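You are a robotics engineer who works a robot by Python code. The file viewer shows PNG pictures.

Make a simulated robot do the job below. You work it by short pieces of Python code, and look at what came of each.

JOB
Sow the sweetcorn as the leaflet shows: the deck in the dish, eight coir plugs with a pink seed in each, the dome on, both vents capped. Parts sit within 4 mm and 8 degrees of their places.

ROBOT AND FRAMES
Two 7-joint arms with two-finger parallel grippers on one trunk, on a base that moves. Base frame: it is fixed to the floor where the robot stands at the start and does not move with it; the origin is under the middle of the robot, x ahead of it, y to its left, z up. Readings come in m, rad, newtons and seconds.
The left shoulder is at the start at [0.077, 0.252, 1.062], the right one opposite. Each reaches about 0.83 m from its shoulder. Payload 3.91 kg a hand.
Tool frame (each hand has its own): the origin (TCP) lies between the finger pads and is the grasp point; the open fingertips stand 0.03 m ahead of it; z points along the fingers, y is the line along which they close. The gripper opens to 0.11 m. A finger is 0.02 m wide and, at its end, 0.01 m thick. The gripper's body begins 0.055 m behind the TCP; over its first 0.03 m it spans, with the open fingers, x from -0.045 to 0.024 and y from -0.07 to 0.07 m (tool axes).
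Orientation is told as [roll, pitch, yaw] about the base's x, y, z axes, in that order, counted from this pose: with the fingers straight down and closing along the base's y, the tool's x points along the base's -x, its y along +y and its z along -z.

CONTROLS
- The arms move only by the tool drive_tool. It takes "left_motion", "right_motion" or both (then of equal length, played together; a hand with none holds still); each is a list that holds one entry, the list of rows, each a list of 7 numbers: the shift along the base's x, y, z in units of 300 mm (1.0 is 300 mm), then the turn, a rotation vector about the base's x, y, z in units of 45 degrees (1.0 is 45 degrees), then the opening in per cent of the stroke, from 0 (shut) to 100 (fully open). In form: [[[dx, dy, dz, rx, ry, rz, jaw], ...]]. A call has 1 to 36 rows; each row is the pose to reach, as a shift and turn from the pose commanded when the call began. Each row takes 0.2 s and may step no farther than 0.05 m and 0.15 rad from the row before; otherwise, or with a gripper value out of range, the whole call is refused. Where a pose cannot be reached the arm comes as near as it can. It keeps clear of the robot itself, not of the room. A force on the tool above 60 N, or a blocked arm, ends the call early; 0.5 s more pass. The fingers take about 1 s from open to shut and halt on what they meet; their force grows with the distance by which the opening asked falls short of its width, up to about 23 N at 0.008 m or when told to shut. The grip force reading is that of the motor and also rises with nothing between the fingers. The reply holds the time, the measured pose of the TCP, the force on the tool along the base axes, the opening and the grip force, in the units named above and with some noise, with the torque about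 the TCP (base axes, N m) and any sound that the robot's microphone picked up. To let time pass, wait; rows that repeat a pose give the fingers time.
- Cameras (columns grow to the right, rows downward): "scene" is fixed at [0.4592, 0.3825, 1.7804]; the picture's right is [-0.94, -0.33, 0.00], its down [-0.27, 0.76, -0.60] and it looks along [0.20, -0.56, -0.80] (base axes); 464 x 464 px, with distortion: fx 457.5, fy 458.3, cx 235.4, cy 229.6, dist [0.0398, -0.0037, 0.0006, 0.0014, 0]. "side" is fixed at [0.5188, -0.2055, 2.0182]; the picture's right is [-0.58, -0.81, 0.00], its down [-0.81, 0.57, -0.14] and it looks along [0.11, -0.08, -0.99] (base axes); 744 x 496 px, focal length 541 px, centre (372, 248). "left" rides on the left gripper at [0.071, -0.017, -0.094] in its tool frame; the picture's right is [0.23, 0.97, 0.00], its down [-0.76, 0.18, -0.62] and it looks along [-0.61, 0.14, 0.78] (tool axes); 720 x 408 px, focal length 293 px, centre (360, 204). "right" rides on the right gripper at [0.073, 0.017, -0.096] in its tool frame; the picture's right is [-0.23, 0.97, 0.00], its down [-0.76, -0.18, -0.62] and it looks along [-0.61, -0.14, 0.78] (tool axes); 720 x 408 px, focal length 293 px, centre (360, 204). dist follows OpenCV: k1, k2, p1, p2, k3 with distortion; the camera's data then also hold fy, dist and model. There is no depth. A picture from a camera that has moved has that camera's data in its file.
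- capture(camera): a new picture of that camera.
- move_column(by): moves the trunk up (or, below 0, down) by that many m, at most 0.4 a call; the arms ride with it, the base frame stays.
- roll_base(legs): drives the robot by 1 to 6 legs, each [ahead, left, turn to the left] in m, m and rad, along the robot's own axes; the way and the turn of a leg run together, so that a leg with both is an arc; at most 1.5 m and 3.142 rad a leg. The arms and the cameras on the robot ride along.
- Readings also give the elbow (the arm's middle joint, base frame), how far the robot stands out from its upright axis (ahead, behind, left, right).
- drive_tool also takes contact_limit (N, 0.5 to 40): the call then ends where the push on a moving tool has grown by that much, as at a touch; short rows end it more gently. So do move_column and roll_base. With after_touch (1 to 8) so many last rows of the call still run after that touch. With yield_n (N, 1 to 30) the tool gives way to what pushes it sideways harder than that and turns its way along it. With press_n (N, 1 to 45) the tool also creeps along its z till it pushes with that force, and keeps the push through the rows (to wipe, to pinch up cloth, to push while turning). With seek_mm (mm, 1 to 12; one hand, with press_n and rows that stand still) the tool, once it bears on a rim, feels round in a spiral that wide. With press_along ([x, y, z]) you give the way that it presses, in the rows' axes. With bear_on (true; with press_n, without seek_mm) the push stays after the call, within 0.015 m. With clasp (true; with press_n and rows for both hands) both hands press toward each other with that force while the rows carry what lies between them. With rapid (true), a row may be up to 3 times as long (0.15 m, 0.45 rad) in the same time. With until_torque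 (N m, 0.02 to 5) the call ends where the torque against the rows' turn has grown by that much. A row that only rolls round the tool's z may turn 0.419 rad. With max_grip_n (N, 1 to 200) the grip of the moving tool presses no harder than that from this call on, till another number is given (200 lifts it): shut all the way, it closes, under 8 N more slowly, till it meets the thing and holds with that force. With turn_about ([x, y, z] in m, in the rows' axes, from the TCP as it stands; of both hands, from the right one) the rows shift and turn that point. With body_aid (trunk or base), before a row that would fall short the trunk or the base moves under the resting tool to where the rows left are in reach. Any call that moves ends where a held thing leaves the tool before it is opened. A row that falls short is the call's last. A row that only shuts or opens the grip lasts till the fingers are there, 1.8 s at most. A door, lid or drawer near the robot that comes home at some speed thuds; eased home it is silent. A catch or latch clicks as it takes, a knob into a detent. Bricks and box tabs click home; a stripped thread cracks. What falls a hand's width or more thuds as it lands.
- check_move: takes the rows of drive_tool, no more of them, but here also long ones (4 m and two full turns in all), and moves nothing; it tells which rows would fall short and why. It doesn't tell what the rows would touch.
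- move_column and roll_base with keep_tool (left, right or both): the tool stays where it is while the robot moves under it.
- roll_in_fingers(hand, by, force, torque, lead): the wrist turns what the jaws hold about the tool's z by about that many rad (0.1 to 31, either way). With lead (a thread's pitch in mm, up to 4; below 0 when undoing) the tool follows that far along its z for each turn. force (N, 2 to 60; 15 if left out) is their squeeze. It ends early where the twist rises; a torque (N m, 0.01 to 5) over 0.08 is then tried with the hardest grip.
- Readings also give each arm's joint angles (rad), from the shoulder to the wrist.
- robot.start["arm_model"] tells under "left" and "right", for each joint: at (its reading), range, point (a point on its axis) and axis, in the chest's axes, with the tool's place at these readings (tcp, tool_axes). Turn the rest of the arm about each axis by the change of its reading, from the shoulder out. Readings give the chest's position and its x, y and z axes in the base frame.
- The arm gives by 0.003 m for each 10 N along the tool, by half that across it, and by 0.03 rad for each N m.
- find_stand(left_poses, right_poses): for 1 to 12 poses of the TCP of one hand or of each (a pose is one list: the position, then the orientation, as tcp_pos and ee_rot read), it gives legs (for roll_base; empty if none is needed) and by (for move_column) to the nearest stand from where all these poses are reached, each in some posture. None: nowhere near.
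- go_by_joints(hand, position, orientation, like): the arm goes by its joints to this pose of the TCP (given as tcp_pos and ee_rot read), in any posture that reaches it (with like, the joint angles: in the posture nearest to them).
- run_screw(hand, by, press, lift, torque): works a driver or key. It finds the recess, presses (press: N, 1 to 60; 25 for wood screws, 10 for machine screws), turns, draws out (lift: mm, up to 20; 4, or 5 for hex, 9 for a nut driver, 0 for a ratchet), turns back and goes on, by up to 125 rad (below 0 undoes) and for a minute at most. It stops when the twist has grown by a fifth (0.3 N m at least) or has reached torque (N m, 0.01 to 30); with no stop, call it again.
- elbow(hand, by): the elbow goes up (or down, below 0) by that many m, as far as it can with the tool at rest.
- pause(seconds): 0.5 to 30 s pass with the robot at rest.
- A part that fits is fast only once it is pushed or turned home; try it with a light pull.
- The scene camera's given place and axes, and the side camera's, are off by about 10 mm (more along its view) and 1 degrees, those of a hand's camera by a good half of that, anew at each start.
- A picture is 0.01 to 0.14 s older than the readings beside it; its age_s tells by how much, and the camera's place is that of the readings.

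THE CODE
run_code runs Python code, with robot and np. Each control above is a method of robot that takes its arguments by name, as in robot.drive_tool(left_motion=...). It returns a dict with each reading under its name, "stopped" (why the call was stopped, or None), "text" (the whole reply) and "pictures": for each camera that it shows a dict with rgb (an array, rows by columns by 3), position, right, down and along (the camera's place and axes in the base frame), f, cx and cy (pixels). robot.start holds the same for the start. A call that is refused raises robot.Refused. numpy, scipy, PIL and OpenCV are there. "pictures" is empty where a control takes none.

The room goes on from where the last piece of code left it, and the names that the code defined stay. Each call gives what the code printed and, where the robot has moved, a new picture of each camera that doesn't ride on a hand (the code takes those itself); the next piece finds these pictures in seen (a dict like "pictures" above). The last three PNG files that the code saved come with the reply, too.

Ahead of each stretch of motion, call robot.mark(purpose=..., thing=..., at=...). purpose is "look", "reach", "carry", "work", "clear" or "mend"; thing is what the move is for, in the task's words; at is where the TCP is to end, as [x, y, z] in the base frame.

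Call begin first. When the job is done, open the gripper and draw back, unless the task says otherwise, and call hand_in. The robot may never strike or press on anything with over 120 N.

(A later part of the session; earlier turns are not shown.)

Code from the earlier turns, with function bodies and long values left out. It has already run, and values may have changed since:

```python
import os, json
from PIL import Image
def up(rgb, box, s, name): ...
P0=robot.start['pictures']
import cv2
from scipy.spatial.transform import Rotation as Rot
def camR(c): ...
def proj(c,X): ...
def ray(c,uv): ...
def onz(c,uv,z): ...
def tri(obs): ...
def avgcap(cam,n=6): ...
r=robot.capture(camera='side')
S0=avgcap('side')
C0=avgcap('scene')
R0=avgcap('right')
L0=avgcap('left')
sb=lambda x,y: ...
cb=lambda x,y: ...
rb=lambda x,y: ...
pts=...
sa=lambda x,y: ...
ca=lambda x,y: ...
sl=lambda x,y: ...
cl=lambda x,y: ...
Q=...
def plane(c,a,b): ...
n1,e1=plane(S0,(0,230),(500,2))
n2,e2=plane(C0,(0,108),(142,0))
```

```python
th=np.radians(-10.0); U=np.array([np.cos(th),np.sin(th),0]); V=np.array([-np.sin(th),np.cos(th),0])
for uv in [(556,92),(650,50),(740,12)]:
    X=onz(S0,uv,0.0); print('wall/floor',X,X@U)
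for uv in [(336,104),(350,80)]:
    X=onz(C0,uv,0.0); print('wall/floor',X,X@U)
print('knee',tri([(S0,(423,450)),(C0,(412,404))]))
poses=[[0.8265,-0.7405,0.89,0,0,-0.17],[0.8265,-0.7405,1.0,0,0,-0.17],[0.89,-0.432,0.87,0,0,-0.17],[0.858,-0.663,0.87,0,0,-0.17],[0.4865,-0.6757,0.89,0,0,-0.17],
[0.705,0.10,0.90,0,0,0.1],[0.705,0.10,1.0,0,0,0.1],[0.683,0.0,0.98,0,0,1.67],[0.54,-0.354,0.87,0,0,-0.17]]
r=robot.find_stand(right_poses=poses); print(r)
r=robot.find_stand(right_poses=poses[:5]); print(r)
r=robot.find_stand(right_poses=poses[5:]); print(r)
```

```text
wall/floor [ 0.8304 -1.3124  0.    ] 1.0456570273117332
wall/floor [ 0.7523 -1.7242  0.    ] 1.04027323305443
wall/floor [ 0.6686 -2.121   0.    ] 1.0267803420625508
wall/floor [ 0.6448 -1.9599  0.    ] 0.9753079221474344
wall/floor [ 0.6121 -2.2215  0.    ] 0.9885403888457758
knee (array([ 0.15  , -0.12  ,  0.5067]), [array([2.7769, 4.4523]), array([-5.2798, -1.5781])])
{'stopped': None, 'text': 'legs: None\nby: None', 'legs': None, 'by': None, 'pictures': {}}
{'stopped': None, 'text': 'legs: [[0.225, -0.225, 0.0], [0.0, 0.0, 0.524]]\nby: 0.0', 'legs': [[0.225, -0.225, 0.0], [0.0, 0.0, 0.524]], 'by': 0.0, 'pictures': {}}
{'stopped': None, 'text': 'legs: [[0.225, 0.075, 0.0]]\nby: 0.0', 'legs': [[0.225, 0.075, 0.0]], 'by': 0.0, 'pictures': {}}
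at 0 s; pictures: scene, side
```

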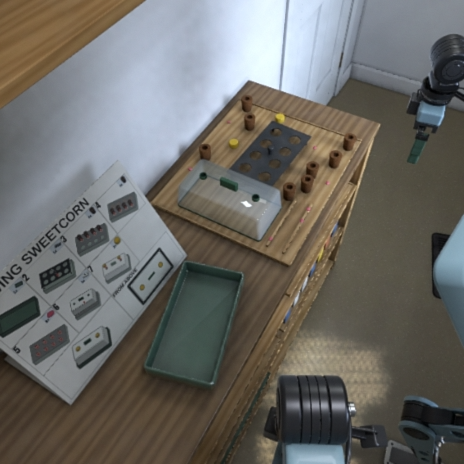

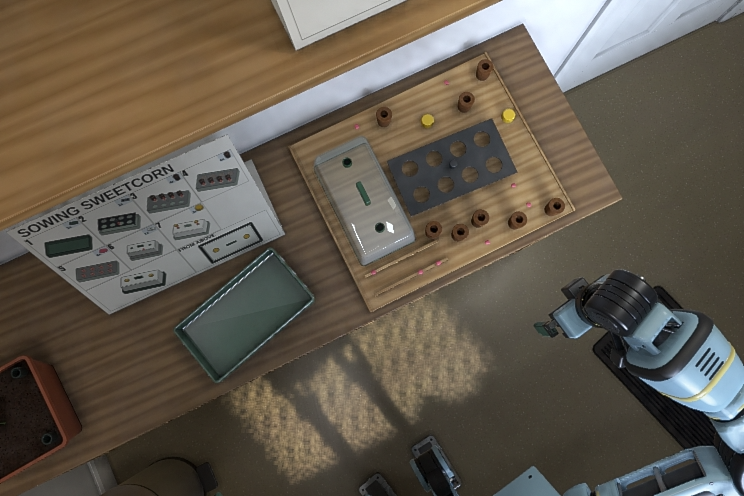

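```python
AM=robot.start['arm_model']
def fk_chest(hand,q):
    m=AM[hand]; R=np.eye(3); t=np.zeros(3); pts=[]; axs=[]
    for i in range(7):
        p=np.array(m['point'][i]); a=np.array(m['axis'][i]); a=a/np.linalg.norm(a)
        pts.append(R@p+t); axs.append(R@a)
        Ri=Rot.from_rotvec(a*(q[i]-m['at'][i])).as_matrix()
        t=t+R@(p-Ri@p); R=R@Ri
    return R@np.array(m['tcp'])+t, R@np.array(m['tool_axes']).T, np.array(pts), np.array(axs)
RT0=np.diag([-1.,1,-1])
def Rtool(rpy): return Rot.from_euler('xyz',rpy).as_matrix()@RT0
st=robot.start
Cp=np.array(st['chest position']); CR=np.array(st['chest axes']).T
p,R,pts,axs=fk_chest('right',st['right_joint angles']); print(CR@p+Cp,'\n',CR@R,'\n',pts@CR.T+Cp,'\n',axs@CR.T)
p,R,pts,axs=fk_chest('left',st['left_joint angles']); print(CR@p+Cp,'\n',CR@R,'\n',pts@CR.T+Cp)
def ik(hand,pos,Rt,q0,Cp,CR,margin=0.05,it=80):
    lo,hi=np.array(AM[hand]['range']).T; lo=lo+margin; hi=hi-margin
    pc=CR.T@(np.array(pos)-Cp); Rc=CR.T@Rt; q=np.clip(np.array(q0,float),lo,hi)
    for k in range(it):
        p,R,pts,axs=fk_chest(hand,q)
        e=np.r_[pc-p,0.3*Rot.from_matrix(Rc@R.T).as_rotvec()]
        if np.linalg.norm(e)<2e-4: break
        J=np.vstack([np.cross(axs,p-pts).T,0.3*axs.T])
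        for rep in range(3):
            dq=J.T@np.linalg.solve(J@J.T+1e-4*np.eye(6),e)
            bad=((q>=hi-1e-9)&(dq>0))|((q<=lo+1e-9)&(dq<0))
            if not bad.any(): break
            J[:,bad]=0
        s=min(1,0.3/max(np.abs(dq).max(),1e-9)); q=np.clip(q+s*dq,lo,hi)
    return q,np.linalg.norm(e),pts@CR.T+Cp
q0=np.array(st['right_joint angles'])
for z in (0.87,1.0):
  for ang in (-60,-40,-20,0,20,40,60,80):
    d=np.array([np.cos(np.radians(ang)),np.sin(np.radians(ang))]); out=[]; q=q0
    for rr in np.arange(0.25,0.72,0.01):
        pos=np.r_[np.array([0.077,-0.252])+rr*d,z]
        qq,e,pp=ik('right',pos,Rtool([0,0,np.radians(ang)*0.5]),q,Cp,CR)
        if e<1e-3: out.append(rr); q=qq; last=pp[3]
    print(z,ang,(min(out),max(out)) if out else None,q,last)
```

```text
[ 0.3516 -0.5063  1.0693] 
 [[-1.      0.0004 -0.0014]
 [ 0.0005  1.      0.0016]
 [ 0.0014  0.0016 -1.    ]] 
 [[ 0.078  -0.1814  1.0611]
 [ 0.078  -0.2514  1.0611]
 [ 0.0616 -0.3414  1.1012]
 [ 0.052  -0.5529  1.2029]
 [ 0.1509 -0.5558  1.2304]
 [ 0.3519 -0.5066  1.2592]
 [ 0.3518 -0.5065  1.2042]] 
 [[ 0.     -1.      0.    ]
 [-0.9249  0.     -0.3802]
 [-0.1647 -0.9012  0.4008]
 [-0.2304  0.4303  0.8728]
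 [ 0.962   0.2357  0.1377]
 [ 0.2383 -0.9712 -0.0019]
 [-0.0014  0.0016 -1.    ]]
[0.4363 0.2275 1.081 ] 
 [[-1.     -0.0014 -0.    ]
 [-0.0013  1.      0.001 ]
 [ 0.      0.001  -1.    ]] 
 [[0.078  0.1826 1.0611]
 [0.078  0.2526 1.0611]
 [0.1448 0.3251 1.0773]
 [0.3175 0.4751 1.1305]
 [0.3723 0.4052 1.1822]
 [0.4363 0.2273 1.271 ]
 [0.4363 0.2274 1.216 ]]
0.87 -60 (np.float64(0.27), np.float64(0.6400000000000003)) [ 1.8713  1.1931 -0.7877  0.3784  1.033  -1.6705 -0.3569] [ 0.2211 -0.5529  1.0446]
0.87 -40 (np.float64(0.27), np.float64(0.6400000000000003)) [ 1.9532  0.8363 -0.7526  0.3889  0.888  -1.6975 -0.1945] [ 0.3164 -0.4846  1.0399]
0.87 -20 (np.float64(0.28), np.float64(0.6300000000000003)) [-0.9108  2.5156  1.2391  0.6016  1.8425 -1.482   0.1249] [ 0.3639 -0.4234  1.0791]
0.87 0 (np.float64(0.28), np.float64(0.5400000000000003)) [-0.8569  2.5156  1.3131  1.3406  1.7294 -1.4357  0.6881] [ 0.3626 -0.4229  1.0966]
0.87 20 (np.float64(0.28), np.float64(0.3800000000000001)) [-0.9282  2.5156  1.4769  2.0704  1.6047 -1.4983  1.2658] [ 0.3645 -0.4222  1.0811]
0.87 40 None [ 0.953  2.019 -0.119  1.892  2.065 -1.71   0.241] [ 0.3645 -0.4222  1.0811]
0.87 60 None [ 0.953  2.019 -0.119  1.892  2.065 -1.71   0.241] [ 0.3645 -0.4222  1.0811]
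0.87 80 None [ 0.953  2.019 -0.119  1.892  2.065 -1.71   0.241] [ 0.3645 -0.4222  1.0811]
1.0 -60 (np.float64(0.25), np.float64(0.6300000000000003)) [-0.4678  2.0793  0.4905  0.1871  2.1996 -1.7156 -0.4453] [ 0.2412 -0.5352  1.1281]
1.0 -40 (np.float64(0.25), np.float64(0.6300000000000003)) [-0.6137  2.3919  0.5445  0.2504  2.3571 -1.6809 -0.2571] [ 0.3225 -0.4668  1.135 ]
1.0 -20 (np.float64(0.25), np.float64(0.6100000000000003)) [-0.5911  2.5156  0.9743  0.6901  2.0423 -1.6215  0.1495] [ 0.3448 -0.4263  1.1607]
1.0 0 (np.float64(0.25), np.float64(0.5300000000000002)) [-0.7219  2.5156  1.4908  1.3096  1.7722 -1.7151  0.689 ] [ 0.3542 -0.4222  1.1398]
1.0 20 (np.float64(0.25), np.float64(0.3700000000000001)) [-0.5783  2.5156  1.4855  2.0242  1.956  -1.5718  1.2089] [ 0.3402 -0.4222  1.1784]
1.0 40 None [ 0.953  2.019 -0.119  1.892  2.065 -1.71   0.241] [ 0.3402 -0.4222  1.1784]
1.0 60 None [ 0.953  2.019 -0.119  1.892  2.065 -1.71   0.241] [ 0.3402 -0.4222  1.1784]
1.0 80 None [ 0.953  2.019 -0.119  1.892  2.065 -1.71   0.241] [ 0.3402 -0.4222  1.1784]
at 0 s; pictures: none, as the robot has not moved
```

```python
for hand,q0,sgn in (('right',[1.95,0.83,-0.75,1.2,0.89,-1.7,-0.2],1),('right',[1.95,0.83,-0.75,1.2,-2.2,1.7,2.9],1),('left',st['left_joint angles'],-1)):
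 print(hand,q0)
 for z in (0.87,1.0):
  for ang in (-60,-30,0,20,40,60,75):
    d=np.array([np.cos(np.radians(ang)),sgn*np.sin(np.radians(ang))]); out=[]; q=q0; qs=[]
    for rr in np.arange(0.68,0.24,-0.02):
        pos=np.r_[np.array([0.077,-0.252*sgn])+rr*d,z]
        qq,e,pp=ik(hand,pos,Rtool([0,0,sgn*np.radians(ang)*0.3]),q,Cp,CR,it=40)
        if e<1e-3: out.append(round(rr,2)); q=qq; qs.append((qq,pp[3]))
    print(z,ang,(min(out),max(out)) if out else None,*(qs[min(3,len(qs)-1)] if qs else []))
```

```text
right [1.95, 0.83, -0.75, 1.2, 0.89, -1.7, -0.2]
0.87 -60 (np.float64(0.28), np.float64(0.64)) [ 1.0593  1.5611 -0.4854  1.0791  1.558  -1.5765 -0.173 ] [ 0.1096 -0.5841  1.0586]
0.87 -30 (np.float64(0.28), np.float64(0.64)) [ 1.6648  0.9163 -0.6689  1.0835  1.0607 -1.8683  0.1174] [ 0.2826 -0.5041  0.9839]
0.87 0 (np.float64(0.28), np.float64(0.64)) [ 1.7725  0.3864 -0.7857  1.0866  0.9384 -1.9279  0.4463] [ 0.3814 -0.3572  0.9692]
0.87 20 (np.float64(0.28), np.float64(0.64)) [ 1.7872  0.0479 -0.8796  1.0877  0.9084 -1.9415  0.681 ] [ 0.3982 -0.2442  0.9659]
0.87 40 (np.float64(0.28), np.float64(0.62)) [ 1.998  -0.1261 -1.3858  1.2216  1.3732 -1.7124  1.1117] [ 0.4022 -0.1803  1.0225]
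0.87 60 (np.float64(0.28), np.float64(0.5)) [ 1.8948 -0.1987 -1.4188  1.8268  1.3886 -1.8192  1.6706] [ 0.3904 -0.1566  0.9897]
0.87 75 (np.float64(0.28), np.float64(0.38)) [ 1.9086 -0.2448 -1.5098  2.2921  1.4804 -1.8012  2.127 ] [ 0.3861 -0.1417  0.9925]
1.0 -60 (np.float64(0.24), np.float64(0.62)) [ 2.7211  1.5412 -1.7337  1.117   1.3909 -1.9571 -0.1467] [ 0.1135 -0.5832  1.079 ]
1.0 -30 (np.float64(0.24), np.float64(0.62)) [ 2.1662  1.0245 -1.1756  1.1213  1.3936 -1.9571  0.2227] [ 0.2741 -0.5214  1.0791]
1.0 0 (np.float64(0.24), np.float64(0.62)) [ 2.1585  0.5037 -1.1693  1.1242  1.4041 -1.9517  0.5926] [ 0.3824 -0.3879  1.0804]
1.0 20 (np.float64(0.24), np.float64(0.62)) [ 2.1561  0.1548 -1.1618  1.1252  1.4054 -1.9511  0.8383] [ 0.4107 -0.2755  1.0805]
1.0 40 (np.float64(0.24), np.float64(0.6)) [ 2.1772 -0.1244 -1.2082  1.2516  1.4974 -1.9233  1.1613] [ 0.404  -0.1823  1.086 ]
1.0 60 (np.float64(0.24), np.float64(0.52)) [ 2.4917 -0.2061 -1.4513  1.6591  1.9231 -1.5809  1.5739] [ 0.3762 -0.1541  1.1765]
1.0 75 (np.float64(0.24), np.float64(0.42)) [ 2.5853 -0.231  -1.3285  2.0597  2.0182 -1.4761  1.9305] [ 0.3604 -0.1469  1.2061]
right [1.95, 0.83, -0.75, 1.2, -2.2, 1.7, 2.9]
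0.87 -60 (np.float64(0.56), np.float64(0.64)) [ 0.7142  1.4369  0.0799  1.0784 -1.7993  1.7101  2.952 ] [ 0.1139 -0.5815  1.024 ]
0.87 -30 (np.float64(0.62), np.float64(0.64)) [ 1.7383  0.6501 -0.25    0.7278 -2.6402  1.9044  2.9519] [ 0.3378 -0.4469  0.9842]
0.87 0 None
0.87 20 None
0.87 40 None
0.87 60 None
0.87 75 None
1.0 -60 (np.float64(0.42), np.float64(0.62)) [ 0.7198  2.3997 -0.756   1.6545 -0.7049  1.1548  2.9445] [ 0.0635 -0.4914  1.2932]
1.0 -30 None
1.0 0 None
1.0 20 None
1.0 40 None
1.0 60 None
1.0 75 None
left [2.372, 0.813, -1.199, 1.923, -1.199, 2.011, -1.915]
0.87 -60 (np.float64(0.28), np.float64(0.44)) [ 2.0046  2.0277 -1.4971  2.0699 -1.541   1.5064 -2.7842] [-0.0406  0.5645  1.0788]
0.87 -30 (np.float64(0.28), np.float64(0.58)) [ 1.9604  1.2097 -1.3383  1.4515 -1.6398  1.6328 -2.7521] [0.222  0.5537 1.0429]
0.87 0 (np.float64(0.28), np.float64(0.64)) [ 2.0475  0.5136 -1.401   1.0871 -1.6968  1.648  -2.5794] [0.3818 0.3903 1.04  ]
0.87 20 (np.float64(0.28), np.float64(0.64)) [ 2.0739  0.1663 -1.4617  1.0853 -1.6695  1.6307 -2.3335] [0.4108 0.2782 1.0445]
0.87 40 (np.float64(0.28), np.float64(0.62)) [ 2.1012 -0.1181 -1.5294  1.2173 -1.6169  1.602  -2.0171] [0.4049 0.1836 1.0517]
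0.87 60 (np.float64(0.28), np.float64(0.5)) [ 2.1548 -0.1847 -1.5882  1.8228 -1.556   1.5451 -1.4487] [0.3996 0.1619 1.0674]
0.87 75 (np.float64(0.28), np.float64(0.38)) [ 2.2374 -0.2432 -1.6052  2.2885 -1.5338  1.46   -1.0064] [0.3922 0.1433 1.0928]
1.0 -60 (np.float64(0.24), np.float64(0.44)) [ 2.0915  1.9538 -1.134   1.9863 -1.3877  1.926  -2.7585] [-0.0205  0.5715  1.078 ]
1.0 -30 (np.float64(0.24), np.float64(0.56)) [ 2.2872  1.2029 -1.3855  1.4705 -1.5471  1.9029 -2.7078] [0.2227 0.5525 1.0891]
1.0 0 (np.float64(0.24), np.float64(0.62)) [ 2.2435  0.5261 -1.3416  1.1247 -1.6076  1.868  -2.5376] [0.378  0.3944 1.101 ]
1.0 20 (np.float64(0.24), np.float64(0.62)) [ 2.2696  0.1865 -1.3773  1.1229 -1.5432  1.825  -2.2934] [0.4067 0.2853 1.1119]
1.0 40 (np.float64(0.24), np.float64(0.6)) [ 2.3128 -0.091  -1.399   1.2475 -1.4483  1.7728 -1.9847] [0.4006 0.1928 1.1247]
1.0 60 (np.float64(0.24), np.float64(0.52)) [ 2.55   -0.2039 -1.4962  1.6549 -1.166   1.5241 -1.5912] [0.3697 0.1558 1.1925]
1.0 75 (np.float64(0.24), np.float64(0.42)) [ 2.6015 -0.2303 -1.336   2.0559 -1.1139  1.4611 -1.2194] [0.3582 0.1482 1.2105]
at 0 s; pictures: none, as the robot has not moved
```

```python
def chest_at(x,y,h):
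    Rz=Rot.from_euler('z',h).as_matrix(); return Rz@np.array([0.0596,0.002,1.0718])+np.array([x,y,0]), Rz@CR
T={'deck':(0.6885,-0.5461,0.90,-5),'p1':(0.865,-0.49,0.90,-10),'p2':(0.79,-0.6605,0.90,-25),'p3':(0.8265,-0.7405,0.90,-25),'s1':(0.89,-0.432,0.87,-10),'s2':(0.858,-0.663,0.87,-15),
'c1':(0.8086,-0.57,0.87,-15),'c2':(0.712,-0.727,0.87,-20),'dome':(0.739,-0.344,0.95,-10),'hBL':(0.705,0.09,0.90,6),'hFL':(0.643,0.085,0.90,6),'hFR':(0.66,-0.09,0.90,6),'hBR':(0.722,-0.085,0.90,6),'domeP':(0.683,0,0.97,96),'domeP2':(0.683,0,0.97,-84),
'p4':(0.6,-0.429,0.9,-10),'p5':(0.562,-0.472,0.9,-10),'p8':(0.4865,-0.6757,0.9,-30),'s5':(0.51,-0.514,0.87,-10),'s6':(0.536,-0.398,0.88,-10),'s7':(0.543,-0.354,0.88,-10),'s8':(0.60,-0.272,0.88,-10),'s3':(0.578,-0.64,0.87,-20)}
qn=np.array([2.1,0.6,-1.2,1.3,1.4,-1.8,0.5])
for nm,(x,y,h) in {'B':(0.235,-0.112,0.175),'A':(0.13,-0.06,0.175)}.items():
    cp,cr=chest_at(x,y,h); sh=cp+cr@np.array([0.02,-0.252,0]); print(nm,sh,sh@U,sh@V)
    for k,(a,b,c,yw) in T.items():
        s=f'{k:6s} d={np.hypot(a-sh[0],b-sh[1]):.3f}'
        for dz in (0,0.1):
            q,e,pp=ik('right',[a,b,c+dz],Rtool([0,0,np.radians(yw)]),qn,cp,cr,margin=0.08)
            s+=f' e={e*1000:.1f} {np.round(q,2)} ez={pp[3][2]:.2f}'
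        print(s)
```

```text
B [ 0.3539 -0.3449  1.0611] 0.4083805813532604 -0.2781714300094932
deck   d=0.390 e=0.0 [ 1.76  1.68 -1.14  2.02  1.63 -1.61  0.61] ez=1.08 e=0.2 [ 1.66  1.61 -0.71  1.94  1.74 -1.93  0.64] ez=1.08
p1     d=0.531 e=0.0 [ 1.92  1.08 -1.17  1.38  1.43 -1.76  0.61] ez=1.04 e=0.0 [ 2.21  1.04 -1.28  1.3   1.51 -1.93  0.6 ] ez=1.08
p2     d=0.538 e=0.1 [ 1.84  1.43 -1.14  1.34  1.5  -1.7   0.51] ez=1.05 e=0.0 [ 2.34  1.37 -1.41  1.25  1.49 -1.93  0.48] ez=1.08
p3     d=0.616 e=0.1 [ 1.97  1.22 -1.13  0.76  1.32 -1.72  0.12] ez=1.05 e=0.0 [ 2.34  1.13 -1.33  0.59  1.25 -1.89  0.04] ez=1.10
s1     d=0.543 e=0.1 [ 1.9   0.94 -1.2   1.32  1.39 -1.71  0.69] ez=1.02 e=0.0 [ 2.09  0.91 -1.17  1.26  1.43 -1.91  0.68] ez=1.06
s2     d=0.596 e=0.1 [ 1.9   1.18 -1.17  0.96  1.39 -1.66  0.19] ez=1.04 e=0.1 [ 2.13  1.13 -1.16  0.88  1.3  -1.89  0.15] ez=1.07
c1     d=0.507 e=0.0 [ 1.8   1.34 -1.16  1.51  1.49 -1.65  0.59] ez=1.04 e=0.0 [ 2.01  1.3  -1.11  1.46  1.5  -1.91  0.58] ez=1.06
c2     d=0.524 e=0.1 [ 1.71  1.68 -1.21  1.43  1.62 -1.52  0.27] ez=1.07 e=0.1 [ 1.91  1.63 -1.06  1.37  1.53 -1.86  0.26] ez=1.07
dome   d=0.385 e=0.1 [ 1.95  1.08 -1.09  2.01  1.63 -1.89  1.27] ez=1.04 e=0.0 [ 2.45  1.05 -1.41  1.89  1.87 -1.93  1.26] ez=1.12
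hBL    d=0.559 e=0.2 [ 2.02 -0.16 -1.32  1.22  1.37 -1.78  1.41] ez=1.03 e=0.0 [ 2.21 -0.19 -1.23  1.12  1.49 -1.9   1.39] ez=1.09
hFL    d=0.518 e=0.0 [ 1.99 -0.14 -1.33  1.45  1.4  -1.81  1.62] ez=1.02 e=0.0 [ 2.19 -0.17 -1.23  1.37  1.56 -1.91  1.62] ez=1.09
hFR    d=0.398 e=0.1 [ 1.93  0.38 -1.26  1.99  1.49 -1.86  1.64] ez=1.01 e=0.1 [ 2.16  0.36 -1.2   1.91  1.73 -1.92  1.66] ez=1.08
hBR    d=0.451 e=0.0 [ 1.95  0.37 -1.26  1.77  1.45 -1.84  1.43] ez=1.01 e=0.0 [ 2.17  0.34 -1.23  1.7   1.66 -1.91  1.44] ez=1.08
domeP  d=0.477 e=0.0 [ 2.12  0.11 -1.26  1.61  1.57 -1.88  0.  ] ez=1.07 e=0.1 [ 2.37  0.08 -1.25  1.46  1.78 -1.93 -0.04] ez=1.15
domeP2 d=0.477 e=44.2 [ 2.09  0.07 -1.21  1.46  1.51 -1.93  2.92] ez=1.06 e=0.1 [ 2.78  0.1  -1.79  1.46  2.23 -1.52  2.91] ez=1.26
p4     d=0.260 e=14.8 [ 1.93  1.64 -1.25  2.43  1.69 -1.64  1.15] ez=1.07 e=0.0 [ 2.02  1.56 -0.94  2.39  1.97 -1.91  1.25] ez=1.08
p5     d=0.244 e=28.5 [ 2.09  1.85 -1.41  2.43  1.72 -1.65  0.94] ez=1.07 e=2.9 [ 2.05  1.8  -0.96  2.43  2.01 -1.89  1.06] ez=1.08
p8     d=0.356 e=0.0 [ 1.85  2.4  -1.41  2.15  1.73 -1.43  0.45] ez=1.13 e=0.0 [ 2.03  2.33 -1.12  2.07  1.82 -1.86  0.49] ez=1.10
s5     d=0.230 e=41.4 [ 2.12  2.13 -1.57  2.43  1.64 -1.58  0.65] ez=1.06 e=24.8 [ 2.25  2.07 -1.2   2.43  1.94 -1.92  0.78] ez=1.06
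s6     d=0.190 e=75.5 [ 2.71  1.59 -2.11  2.43  1.72 -1.64  1.2 ] ez=1.06 e=53.2 [ 2.6   1.53 -1.5   2.43  2.09 -1.9   1.35] ez=1.08
s7     d=0.189 e=75.8 [ 2.67  1.32 -2.12  2.43  1.77 -1.5   1.41] ez=1.10 e=53.5 [ 2.61  1.33 -1.55  2.43  2.1  -1.8   1.53] ez=1.11
s8     d=0.257 e=18.9 [ 1.99  1.01 -1.37  2.43  1.61 -1.69  1.77] ez=1.04 e=0.3 [ 2.07  0.96 -1.05  2.43  1.91 -1.9   1.87] ez=1.06
s3     d=0.371 e=0.0 [ 1.72  2.11 -1.35  2.1   1.68 -1.34  0.53] ez=1.13 e=0.1 [ 1.92  2.08 -1.14  2.05  1.78 -1.73  0.53] ez=1.10
A [ 0.2489 -0.2929  1.0611] 0.29594606204829815 -0.24519448550788608
deck   d=0.507 e=0.0 [ 1.84  1.4  -1.14  1.51  1.51 -1.71  0.35] ez=1.05 e=0.0 [ 2.32  1.35 -1.4   1.43  1.56 -1.92  0.34] ez=1.08
p1     d=0.647 e=9.5 [ 2.13  0.61 -1.22  0.28  1.23 -1.66  0.  ] ez=1.08 e=17.3 [ 2.27  0.66 -1.15  0.41  1.13 -1.86  0.06] ez=1.13
p2     d=0.654 e=16.5 [ 2.16  0.81 -0.89  0.11  0.86 -1.66 -0.12] ez=1.06 e=29.8 [ 2.38  0.8  -0.95  0.11  0.76 -1.81 -0.13] ez=1.11
p3     d=0.731 e=98.5 [ 2.2   0.87 -0.89  0.11  0.74 -1.66 -0.24] ez=1.07 e=96.8 [ 2.23  0.99 -0.82  0.46  0.72 -1.88 -0.12] ez=1.14
s1     d=0.656 e=16.3 [ 2.11  0.44 -1.2   0.11  1.2  -1.59  0.02] ez=1.05 e=23.6 [ 2.28  0.44 -1.22  0.11  1.16 -1.74  0.01] ez=1.10
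s2     d=0.713 e=70.4 [ 2.01  0.89 -0.97  0.43  1.01 -1.68 -0.12] ez=1.07 e=79.8 [ 2.23  0.89 -1.03  0.41  0.93 -1.83 -0.14] ez=1.12
c1     d=0.625 e=0.1 [ 1.99  0.94 -1.2   0.67  1.32 -1.66  0.14] ez=1.04 e=0.0 [ 2.22  0.88 -1.21  0.55  1.23 -1.83  0.07] ez=1.09
c2     d=0.635 e=0.0 [ 1.97  1.16 -1.15  0.5   1.31 -1.64 -0.15] ez=1.05 e=0.1 [ 2.3   1.03 -1.16  0.27  1.05 -1.8  -0.28] ez=1.11
dome   d=0.493 e=0.0 [ 2.01  0.98 -1.15  1.55  1.49 -1.89  0.89] ez=1.05 e=0.0 [ 2.44  0.94 -1.48  1.42  1.7  -1.93  0.86] ez=1.13
hBL    d=0.596 e=0.0 [ 2.05 -0.08 -1.3   0.95  1.34 -1.75  1.08] ez=1.04 e=0.0 [ 2.23 -0.13 -1.24  0.84  1.43 -1.87  1.03] ez=1.10
hFL    d=0.546 e=0.0 [ 2.01  0.01 -1.3   1.3   1.38 -1.79  1.32] ez=1.03 e=0.0 [ 2.19 -0.03 -1.22  1.21  1.49 -1.91  1.31] ez=1.09
hFR    d=0.458 e=0.0 [ 1.95  0.51 -1.24  1.74  1.44 -1.83  1.26] ez=1.01 e=0.0 [ 2.17  0.48 -1.23  1.66  1.64 -1.92  1.27] ez=1.08
hBR    d=0.517 e=0.1 [ 1.98  0.43 -1.25  1.46  1.4  -1.81  1.06] ez=1.02 e=0.0 [ 2.17  0.39 -1.23  1.38  1.54 -1.93  1.05] ez=1.08
domeP  d=0.524 e=0.0 [ 2.14  0.22 -1.27  1.38  1.52 -1.87 -0.35] ez=1.07 e=0.1 [ 2.38  0.17 -1.32  1.21  1.7  -1.93 -0.4 ] ez=1.15
domeP2 d=0.524 e=0.0 [ 2.09  0.2  -1.19  1.37  1.45 -1.92  2.79] ez=1.06 e=0.0 [ 2.38  0.17 -1.32  1.21  1.71 -1.93  2.74] ez=1.15
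p4     d=0.377 e=0.0 [ 1.79  1.52 -1.12  2.07  1.61 -1.67  0.9 ] ez=1.06 e=0.1 [ 2.25  1.45 -1.29  2.    1.76 -1.93  0.93] ez=1.08
p5     d=0.361 e=0.0 [ 1.76  1.71 -1.14  2.13  1.65 -1.6   0.78] ez=1.08 e=0.2 [ 1.94  1.63 -0.97  2.05  1.78 -1.93  0.82] ez=1.08
p8     d=0.451 e=0.0 [ 1.78  2.06 -1.31  1.77  1.72 -1.48  0.43] ez=1.11 e=0.1 [ 1.93  2.   -1.08  1.7   1.7  -1.86  0.44] ez=1.10
s5     d=0.342 e=0.0 [ 1.69  1.94 -1.25  2.21  1.64 -1.4   0.64] ez=1.11 e=0.2 [ 1.91  1.9  -1.07  2.16  1.79 -1.77  0.65] ez=1.09
s6     d=0.306 e=0.0 [ 1.72  1.62 -1.14  2.34  1.6  -1.57  1.07] ez=1.07 e=0.0 [ 1.95  1.56 -0.99  2.27  1.83 -1.87  1.11] ez=1.07
s7     d=0.300 e=0.0 [ 1.74  1.47 -1.12  2.36  1.58 -1.64  1.23] ez=1.05 e=0.1 [ 1.97  1.4  -1.    2.29  1.83 -1.9   1.27] ez=1.06
s8     d=0.352 e=0.2 [ 1.8   1.1  -1.15  2.17  1.52 -1.75  1.38] ez=1.02 e=0.1 [ 2.06  1.07 -1.12  2.11  1.75 -1.92  1.42] ez=1.06
s3     d=0.478 e=0.0 [ 1.71  1.79 -1.25  1.65  1.65 -1.47  0.4 ] ez=1.09 e=0.1 [ 1.9   1.75 -1.09  1.6   1.62 -1.82  0.4 ] ez=1.08
at 0 s; pictures: none, as the robot has not moved
```

```python
robot.mark(purpose='reach',thing='deck',at=[0.67,-0.55,1.07])
r=robot.roll_base(legs=[[0.225,-0.128,0.175]])
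print(r['text'])
R1=avgcap('right',4); L1=avgcap('left',4)
up(R1['rgb'],(0,0,720,408),2,'a.png'); up(L1['rgb'],(0,0,720,408),2,'b.png')
st1=r
```

```text
clock: 2.2
left_tcp_pos: [0.6193, 0.1937, 1.0814]
left_ee_rot: [0.001, 0.0, 0.178]
left_ft_force: [0.3, 0.4, 0.3]
left_moment: [-0.01, 0.01, 0.0]
left_width: 0.11
left_grip_force: 0.2
left_joint angles: [2.372, 0.813, -1.199, 1.923, -1.199, 2.011, -1.915]
left_elbow: [0.4583, 0.4175, 1.1313]
right_tcp_pos: [0.6674, -0.543, 1.071]
right_ee_rot: [0.0, -0.001, 0.18]
right_ft_force: [0.2, -0.8, 0.1]
right_moment: [0.05, -0.01, 0.0]
right_width: 0.1096
right_grip_force: 0.1
right_joint angles: [0.953, 2.019, -0.119, 1.892, 2.065, -1.71, 0.241]
right_elbow: [0.3796, -0.6409, 1.2063]
trunk travel left (down, up): [-0.325, 0.189]
robot x, y, heading: [0.231, -0.1097, 0.18]
stands out: [0.483, 0.311, 0.549, 0.626]
chest position: [0.2898, -0.097, 1.0717]
chest axes: [[0.8318, 0.1515, -0.534], [-0.1791, 0.9838, 0.0003], [0.5254, 0.0954, 0.8455]]
at 2 s; pictures: scene, side, a.png, b.png
```

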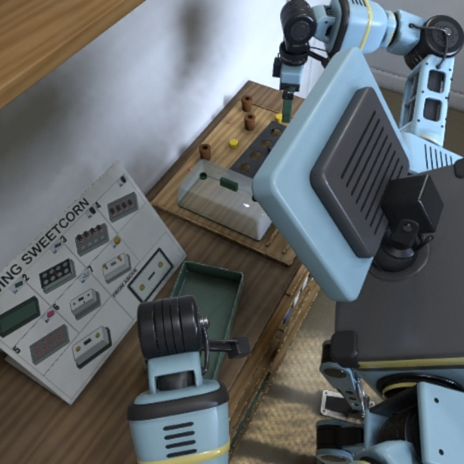

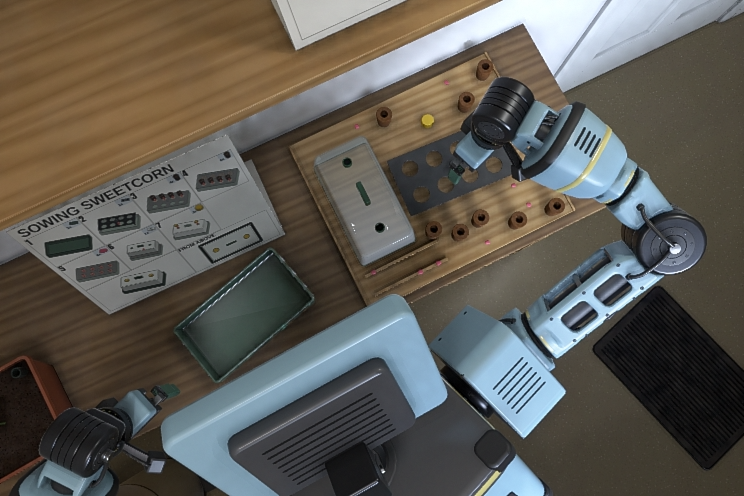

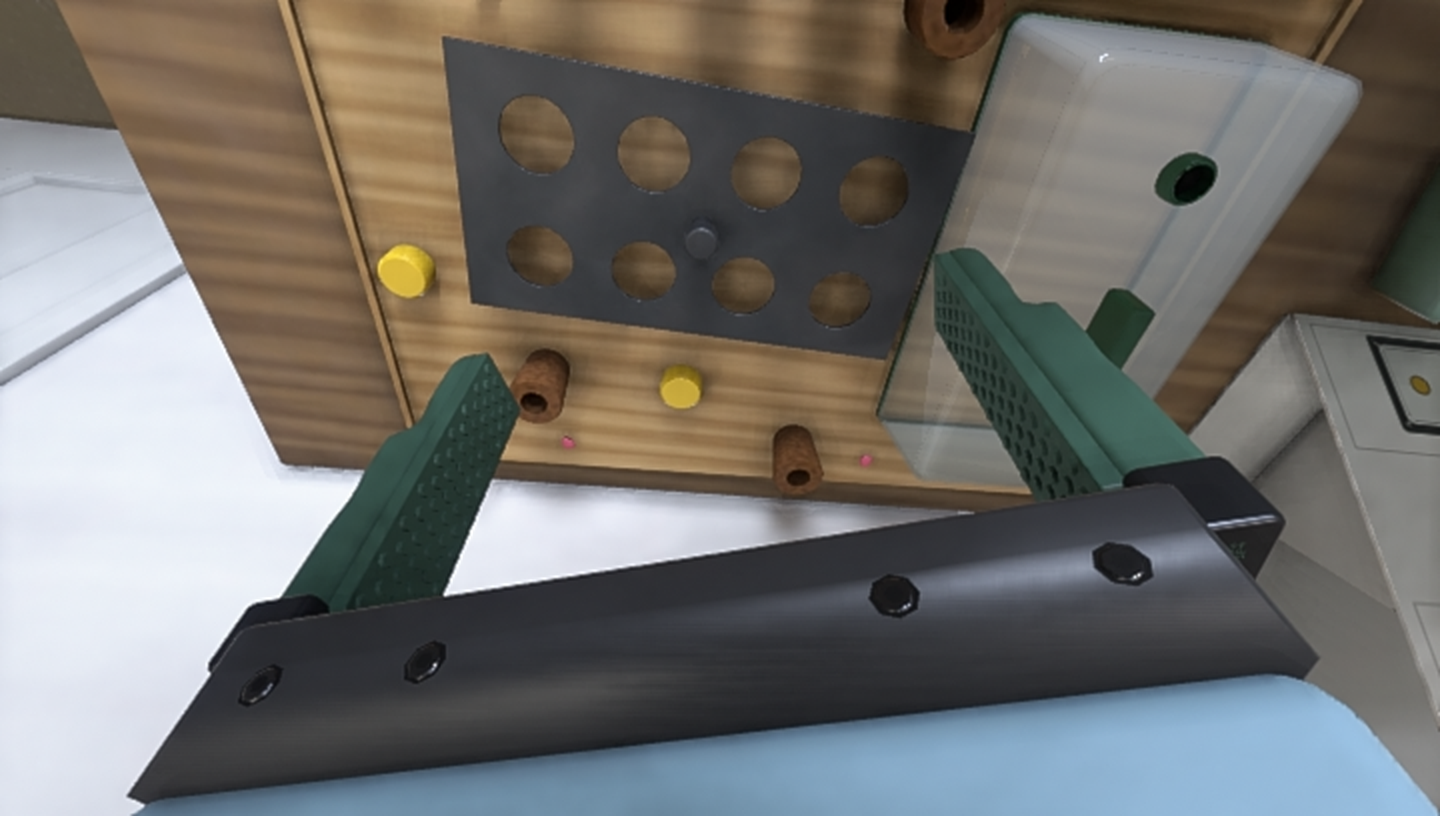

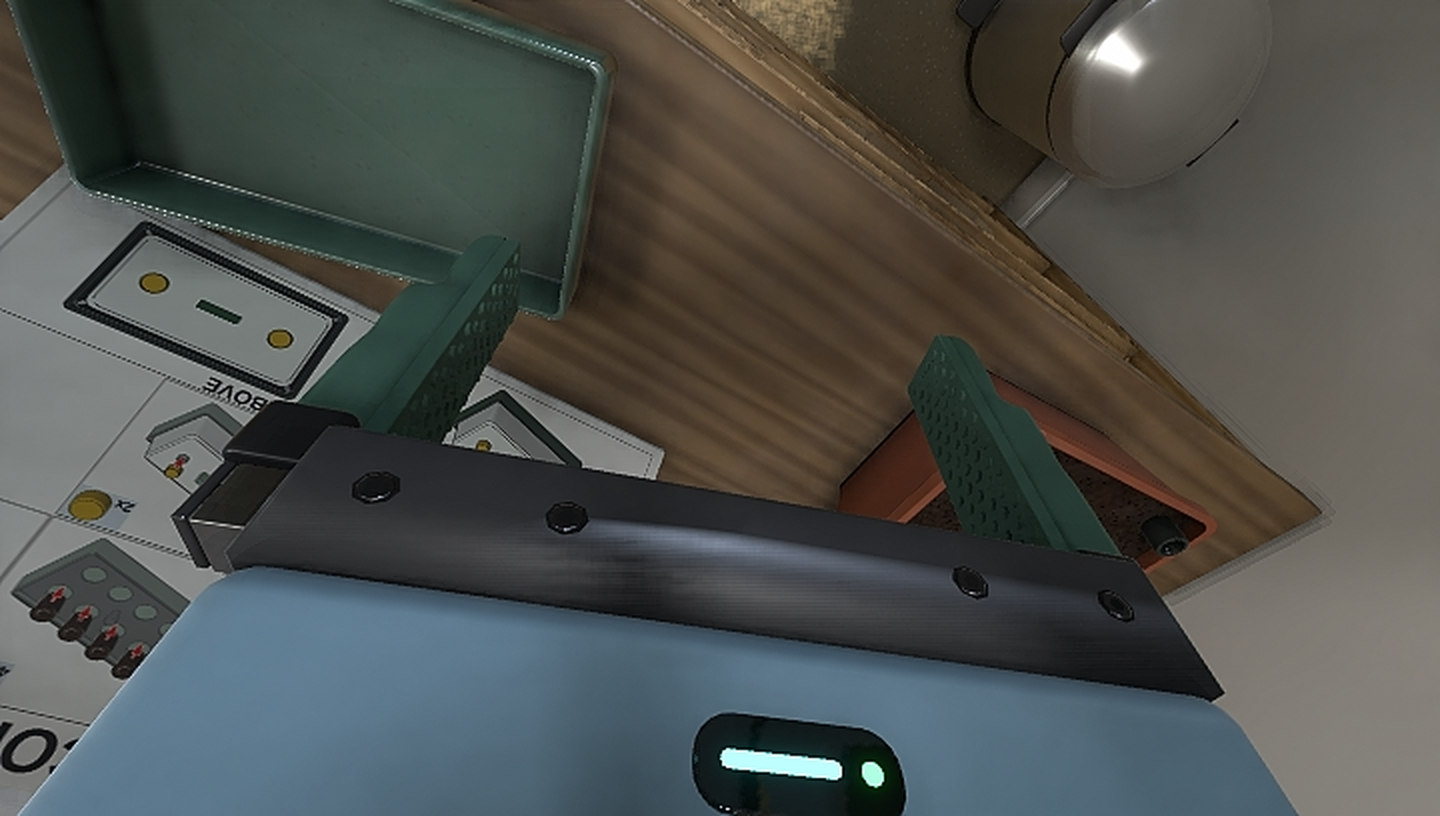

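```python
def toolpose(r,hand='right'): return np.array(r[hand+'_tcp_pos']),Rtool(r[hand+'_ee_rot'])
for i in range(4):
    p=robot.capture(camera='right')['pictures']['right']; print(p['position'],p['right'],p['along'])
for nm,c,r_,h in (('R0',R0,st,'right'),('R0s',P0['right'],st,'right'),('R1',R1,st1,'right'),('L0',L0,st,'left'),('L1',L1,st1,'left')):
    p,R=toolpose(r_,h); print(nm,R.T@(c['position']-p),(camR(c)@R).ravel())
def grid(rgb,box,s,name,step=10,marks=None,gamma=1.0):
    from PIL import ImageDraw
    a=np.clip(np.asarray(rgb,float),0,255); a=255*(a/255)**gamma
    im=Image.fromarray(a.astype(np.uint8)).crop(box); im=im.resize((int(im.width*s),int(im.height*s)),Image.BICUBIC); d=ImageDraw.Draw(im)
    if step:
        for x in range((box[0]//step+1)*step,box[2],step): d.line([((x-box[0])*s,0),((x-box[0])*s,8)],fill=(255,255,0)); d.text(((x-box[0])*s+2,8),str(x),fill=(255,255,0))
        for y in range((box[1]//step+1)*step,box[3],step): d.line([(0,(y-box[1])*s),(8,(y-box[1])*s)],fill=(255,255,0)); d.text((10,(y-box[1])*s-5),str(y),fill=(255,255,0))
    for m in (marks or []):
        P,col=m
        for u,v in np.atleast_2d(P):
            x,y=(u-box[0])*s,(v-box[1])*s; d.ellipse([x-1.2,y-1.2,x+1.2,y+1.2],fill=col)
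    if name: im.save(name)
    return im
def toolproj(c,r,Xt,hand='right'):
    p,R=toolpose(r,hand); return proj(c,np.atleast_2d(Xt)@R.T+p)
tips=np.array([[x,y,0.03] for x in(-0.01,0.01) for y in(-0.0548,0.0548,-0.0648,0.0648)])
grid(R1['rgb'],(130,160,290,320),7,'a.png',marks=[(toolproj(R1,st1,tips),'red')],gamma=0.8)
grid(R1['rgb'],(450,110,610,270),7,'b.png',marks=[(toolproj(R1,st1,tips),'red')],gamma=0.8)
grid(R1['rgb'],(200,0,500,200),4.5,'c.png',step=20,gamma=0.8)
```

```text
[ 0.5932 -0.5408  1.1658] [ 0.051   0.9987 -0.0007] [ 0.6217 -0.0322 -0.7826]
[ 0.5932 -0.5408  1.1658] [ 0.051   0.9987 -0.0007] [ 0.6217 -0.0322 -0.7826]
[ 0.5932 -0.5408  1.1658] [ 0.051   0.9987 -0.0007] [ 0.6217 -0.0322 -0.7826]
[ 0.5932 -0.5408  1.1658] [ 0.051   0.9987 -0.0007] [ 0.6217 -0.0322 -0.7826]
R0 [ 0.0724  0.0151 -0.0948] [-0.227   0.9739  0.0011 -0.7608 -0.1766 -0.6245 -0.608  -0.1426  0.781 ]
R0s [ 0.0724  0.0151 -0.0948] [-0.227   0.9739  0.0011 -0.7608 -0.1766 -0.6245 -0.608  -0.1426  0.781 ]
R1 [ 0.0725  0.0154 -0.0949] [-0.2289  0.9734  0.0009 -0.7625 -0.1787 -0.6218 -0.6051 -0.143   0.7832]
L0 [ 0.072  -0.0167 -0.0942] [ 0.2277  0.9737  0.0002 -0.7608  0.178  -0.6241 -0.6077  0.142   0.7814]
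L1 [ 0.0731 -0.0165 -0.0941] [ 0.2296  0.9733  0.002  -0.761   0.1808 -0.6231 -0.6068  0.1415  0.7821]
at 2 s; pictures: a.png, b.png, c.png
```

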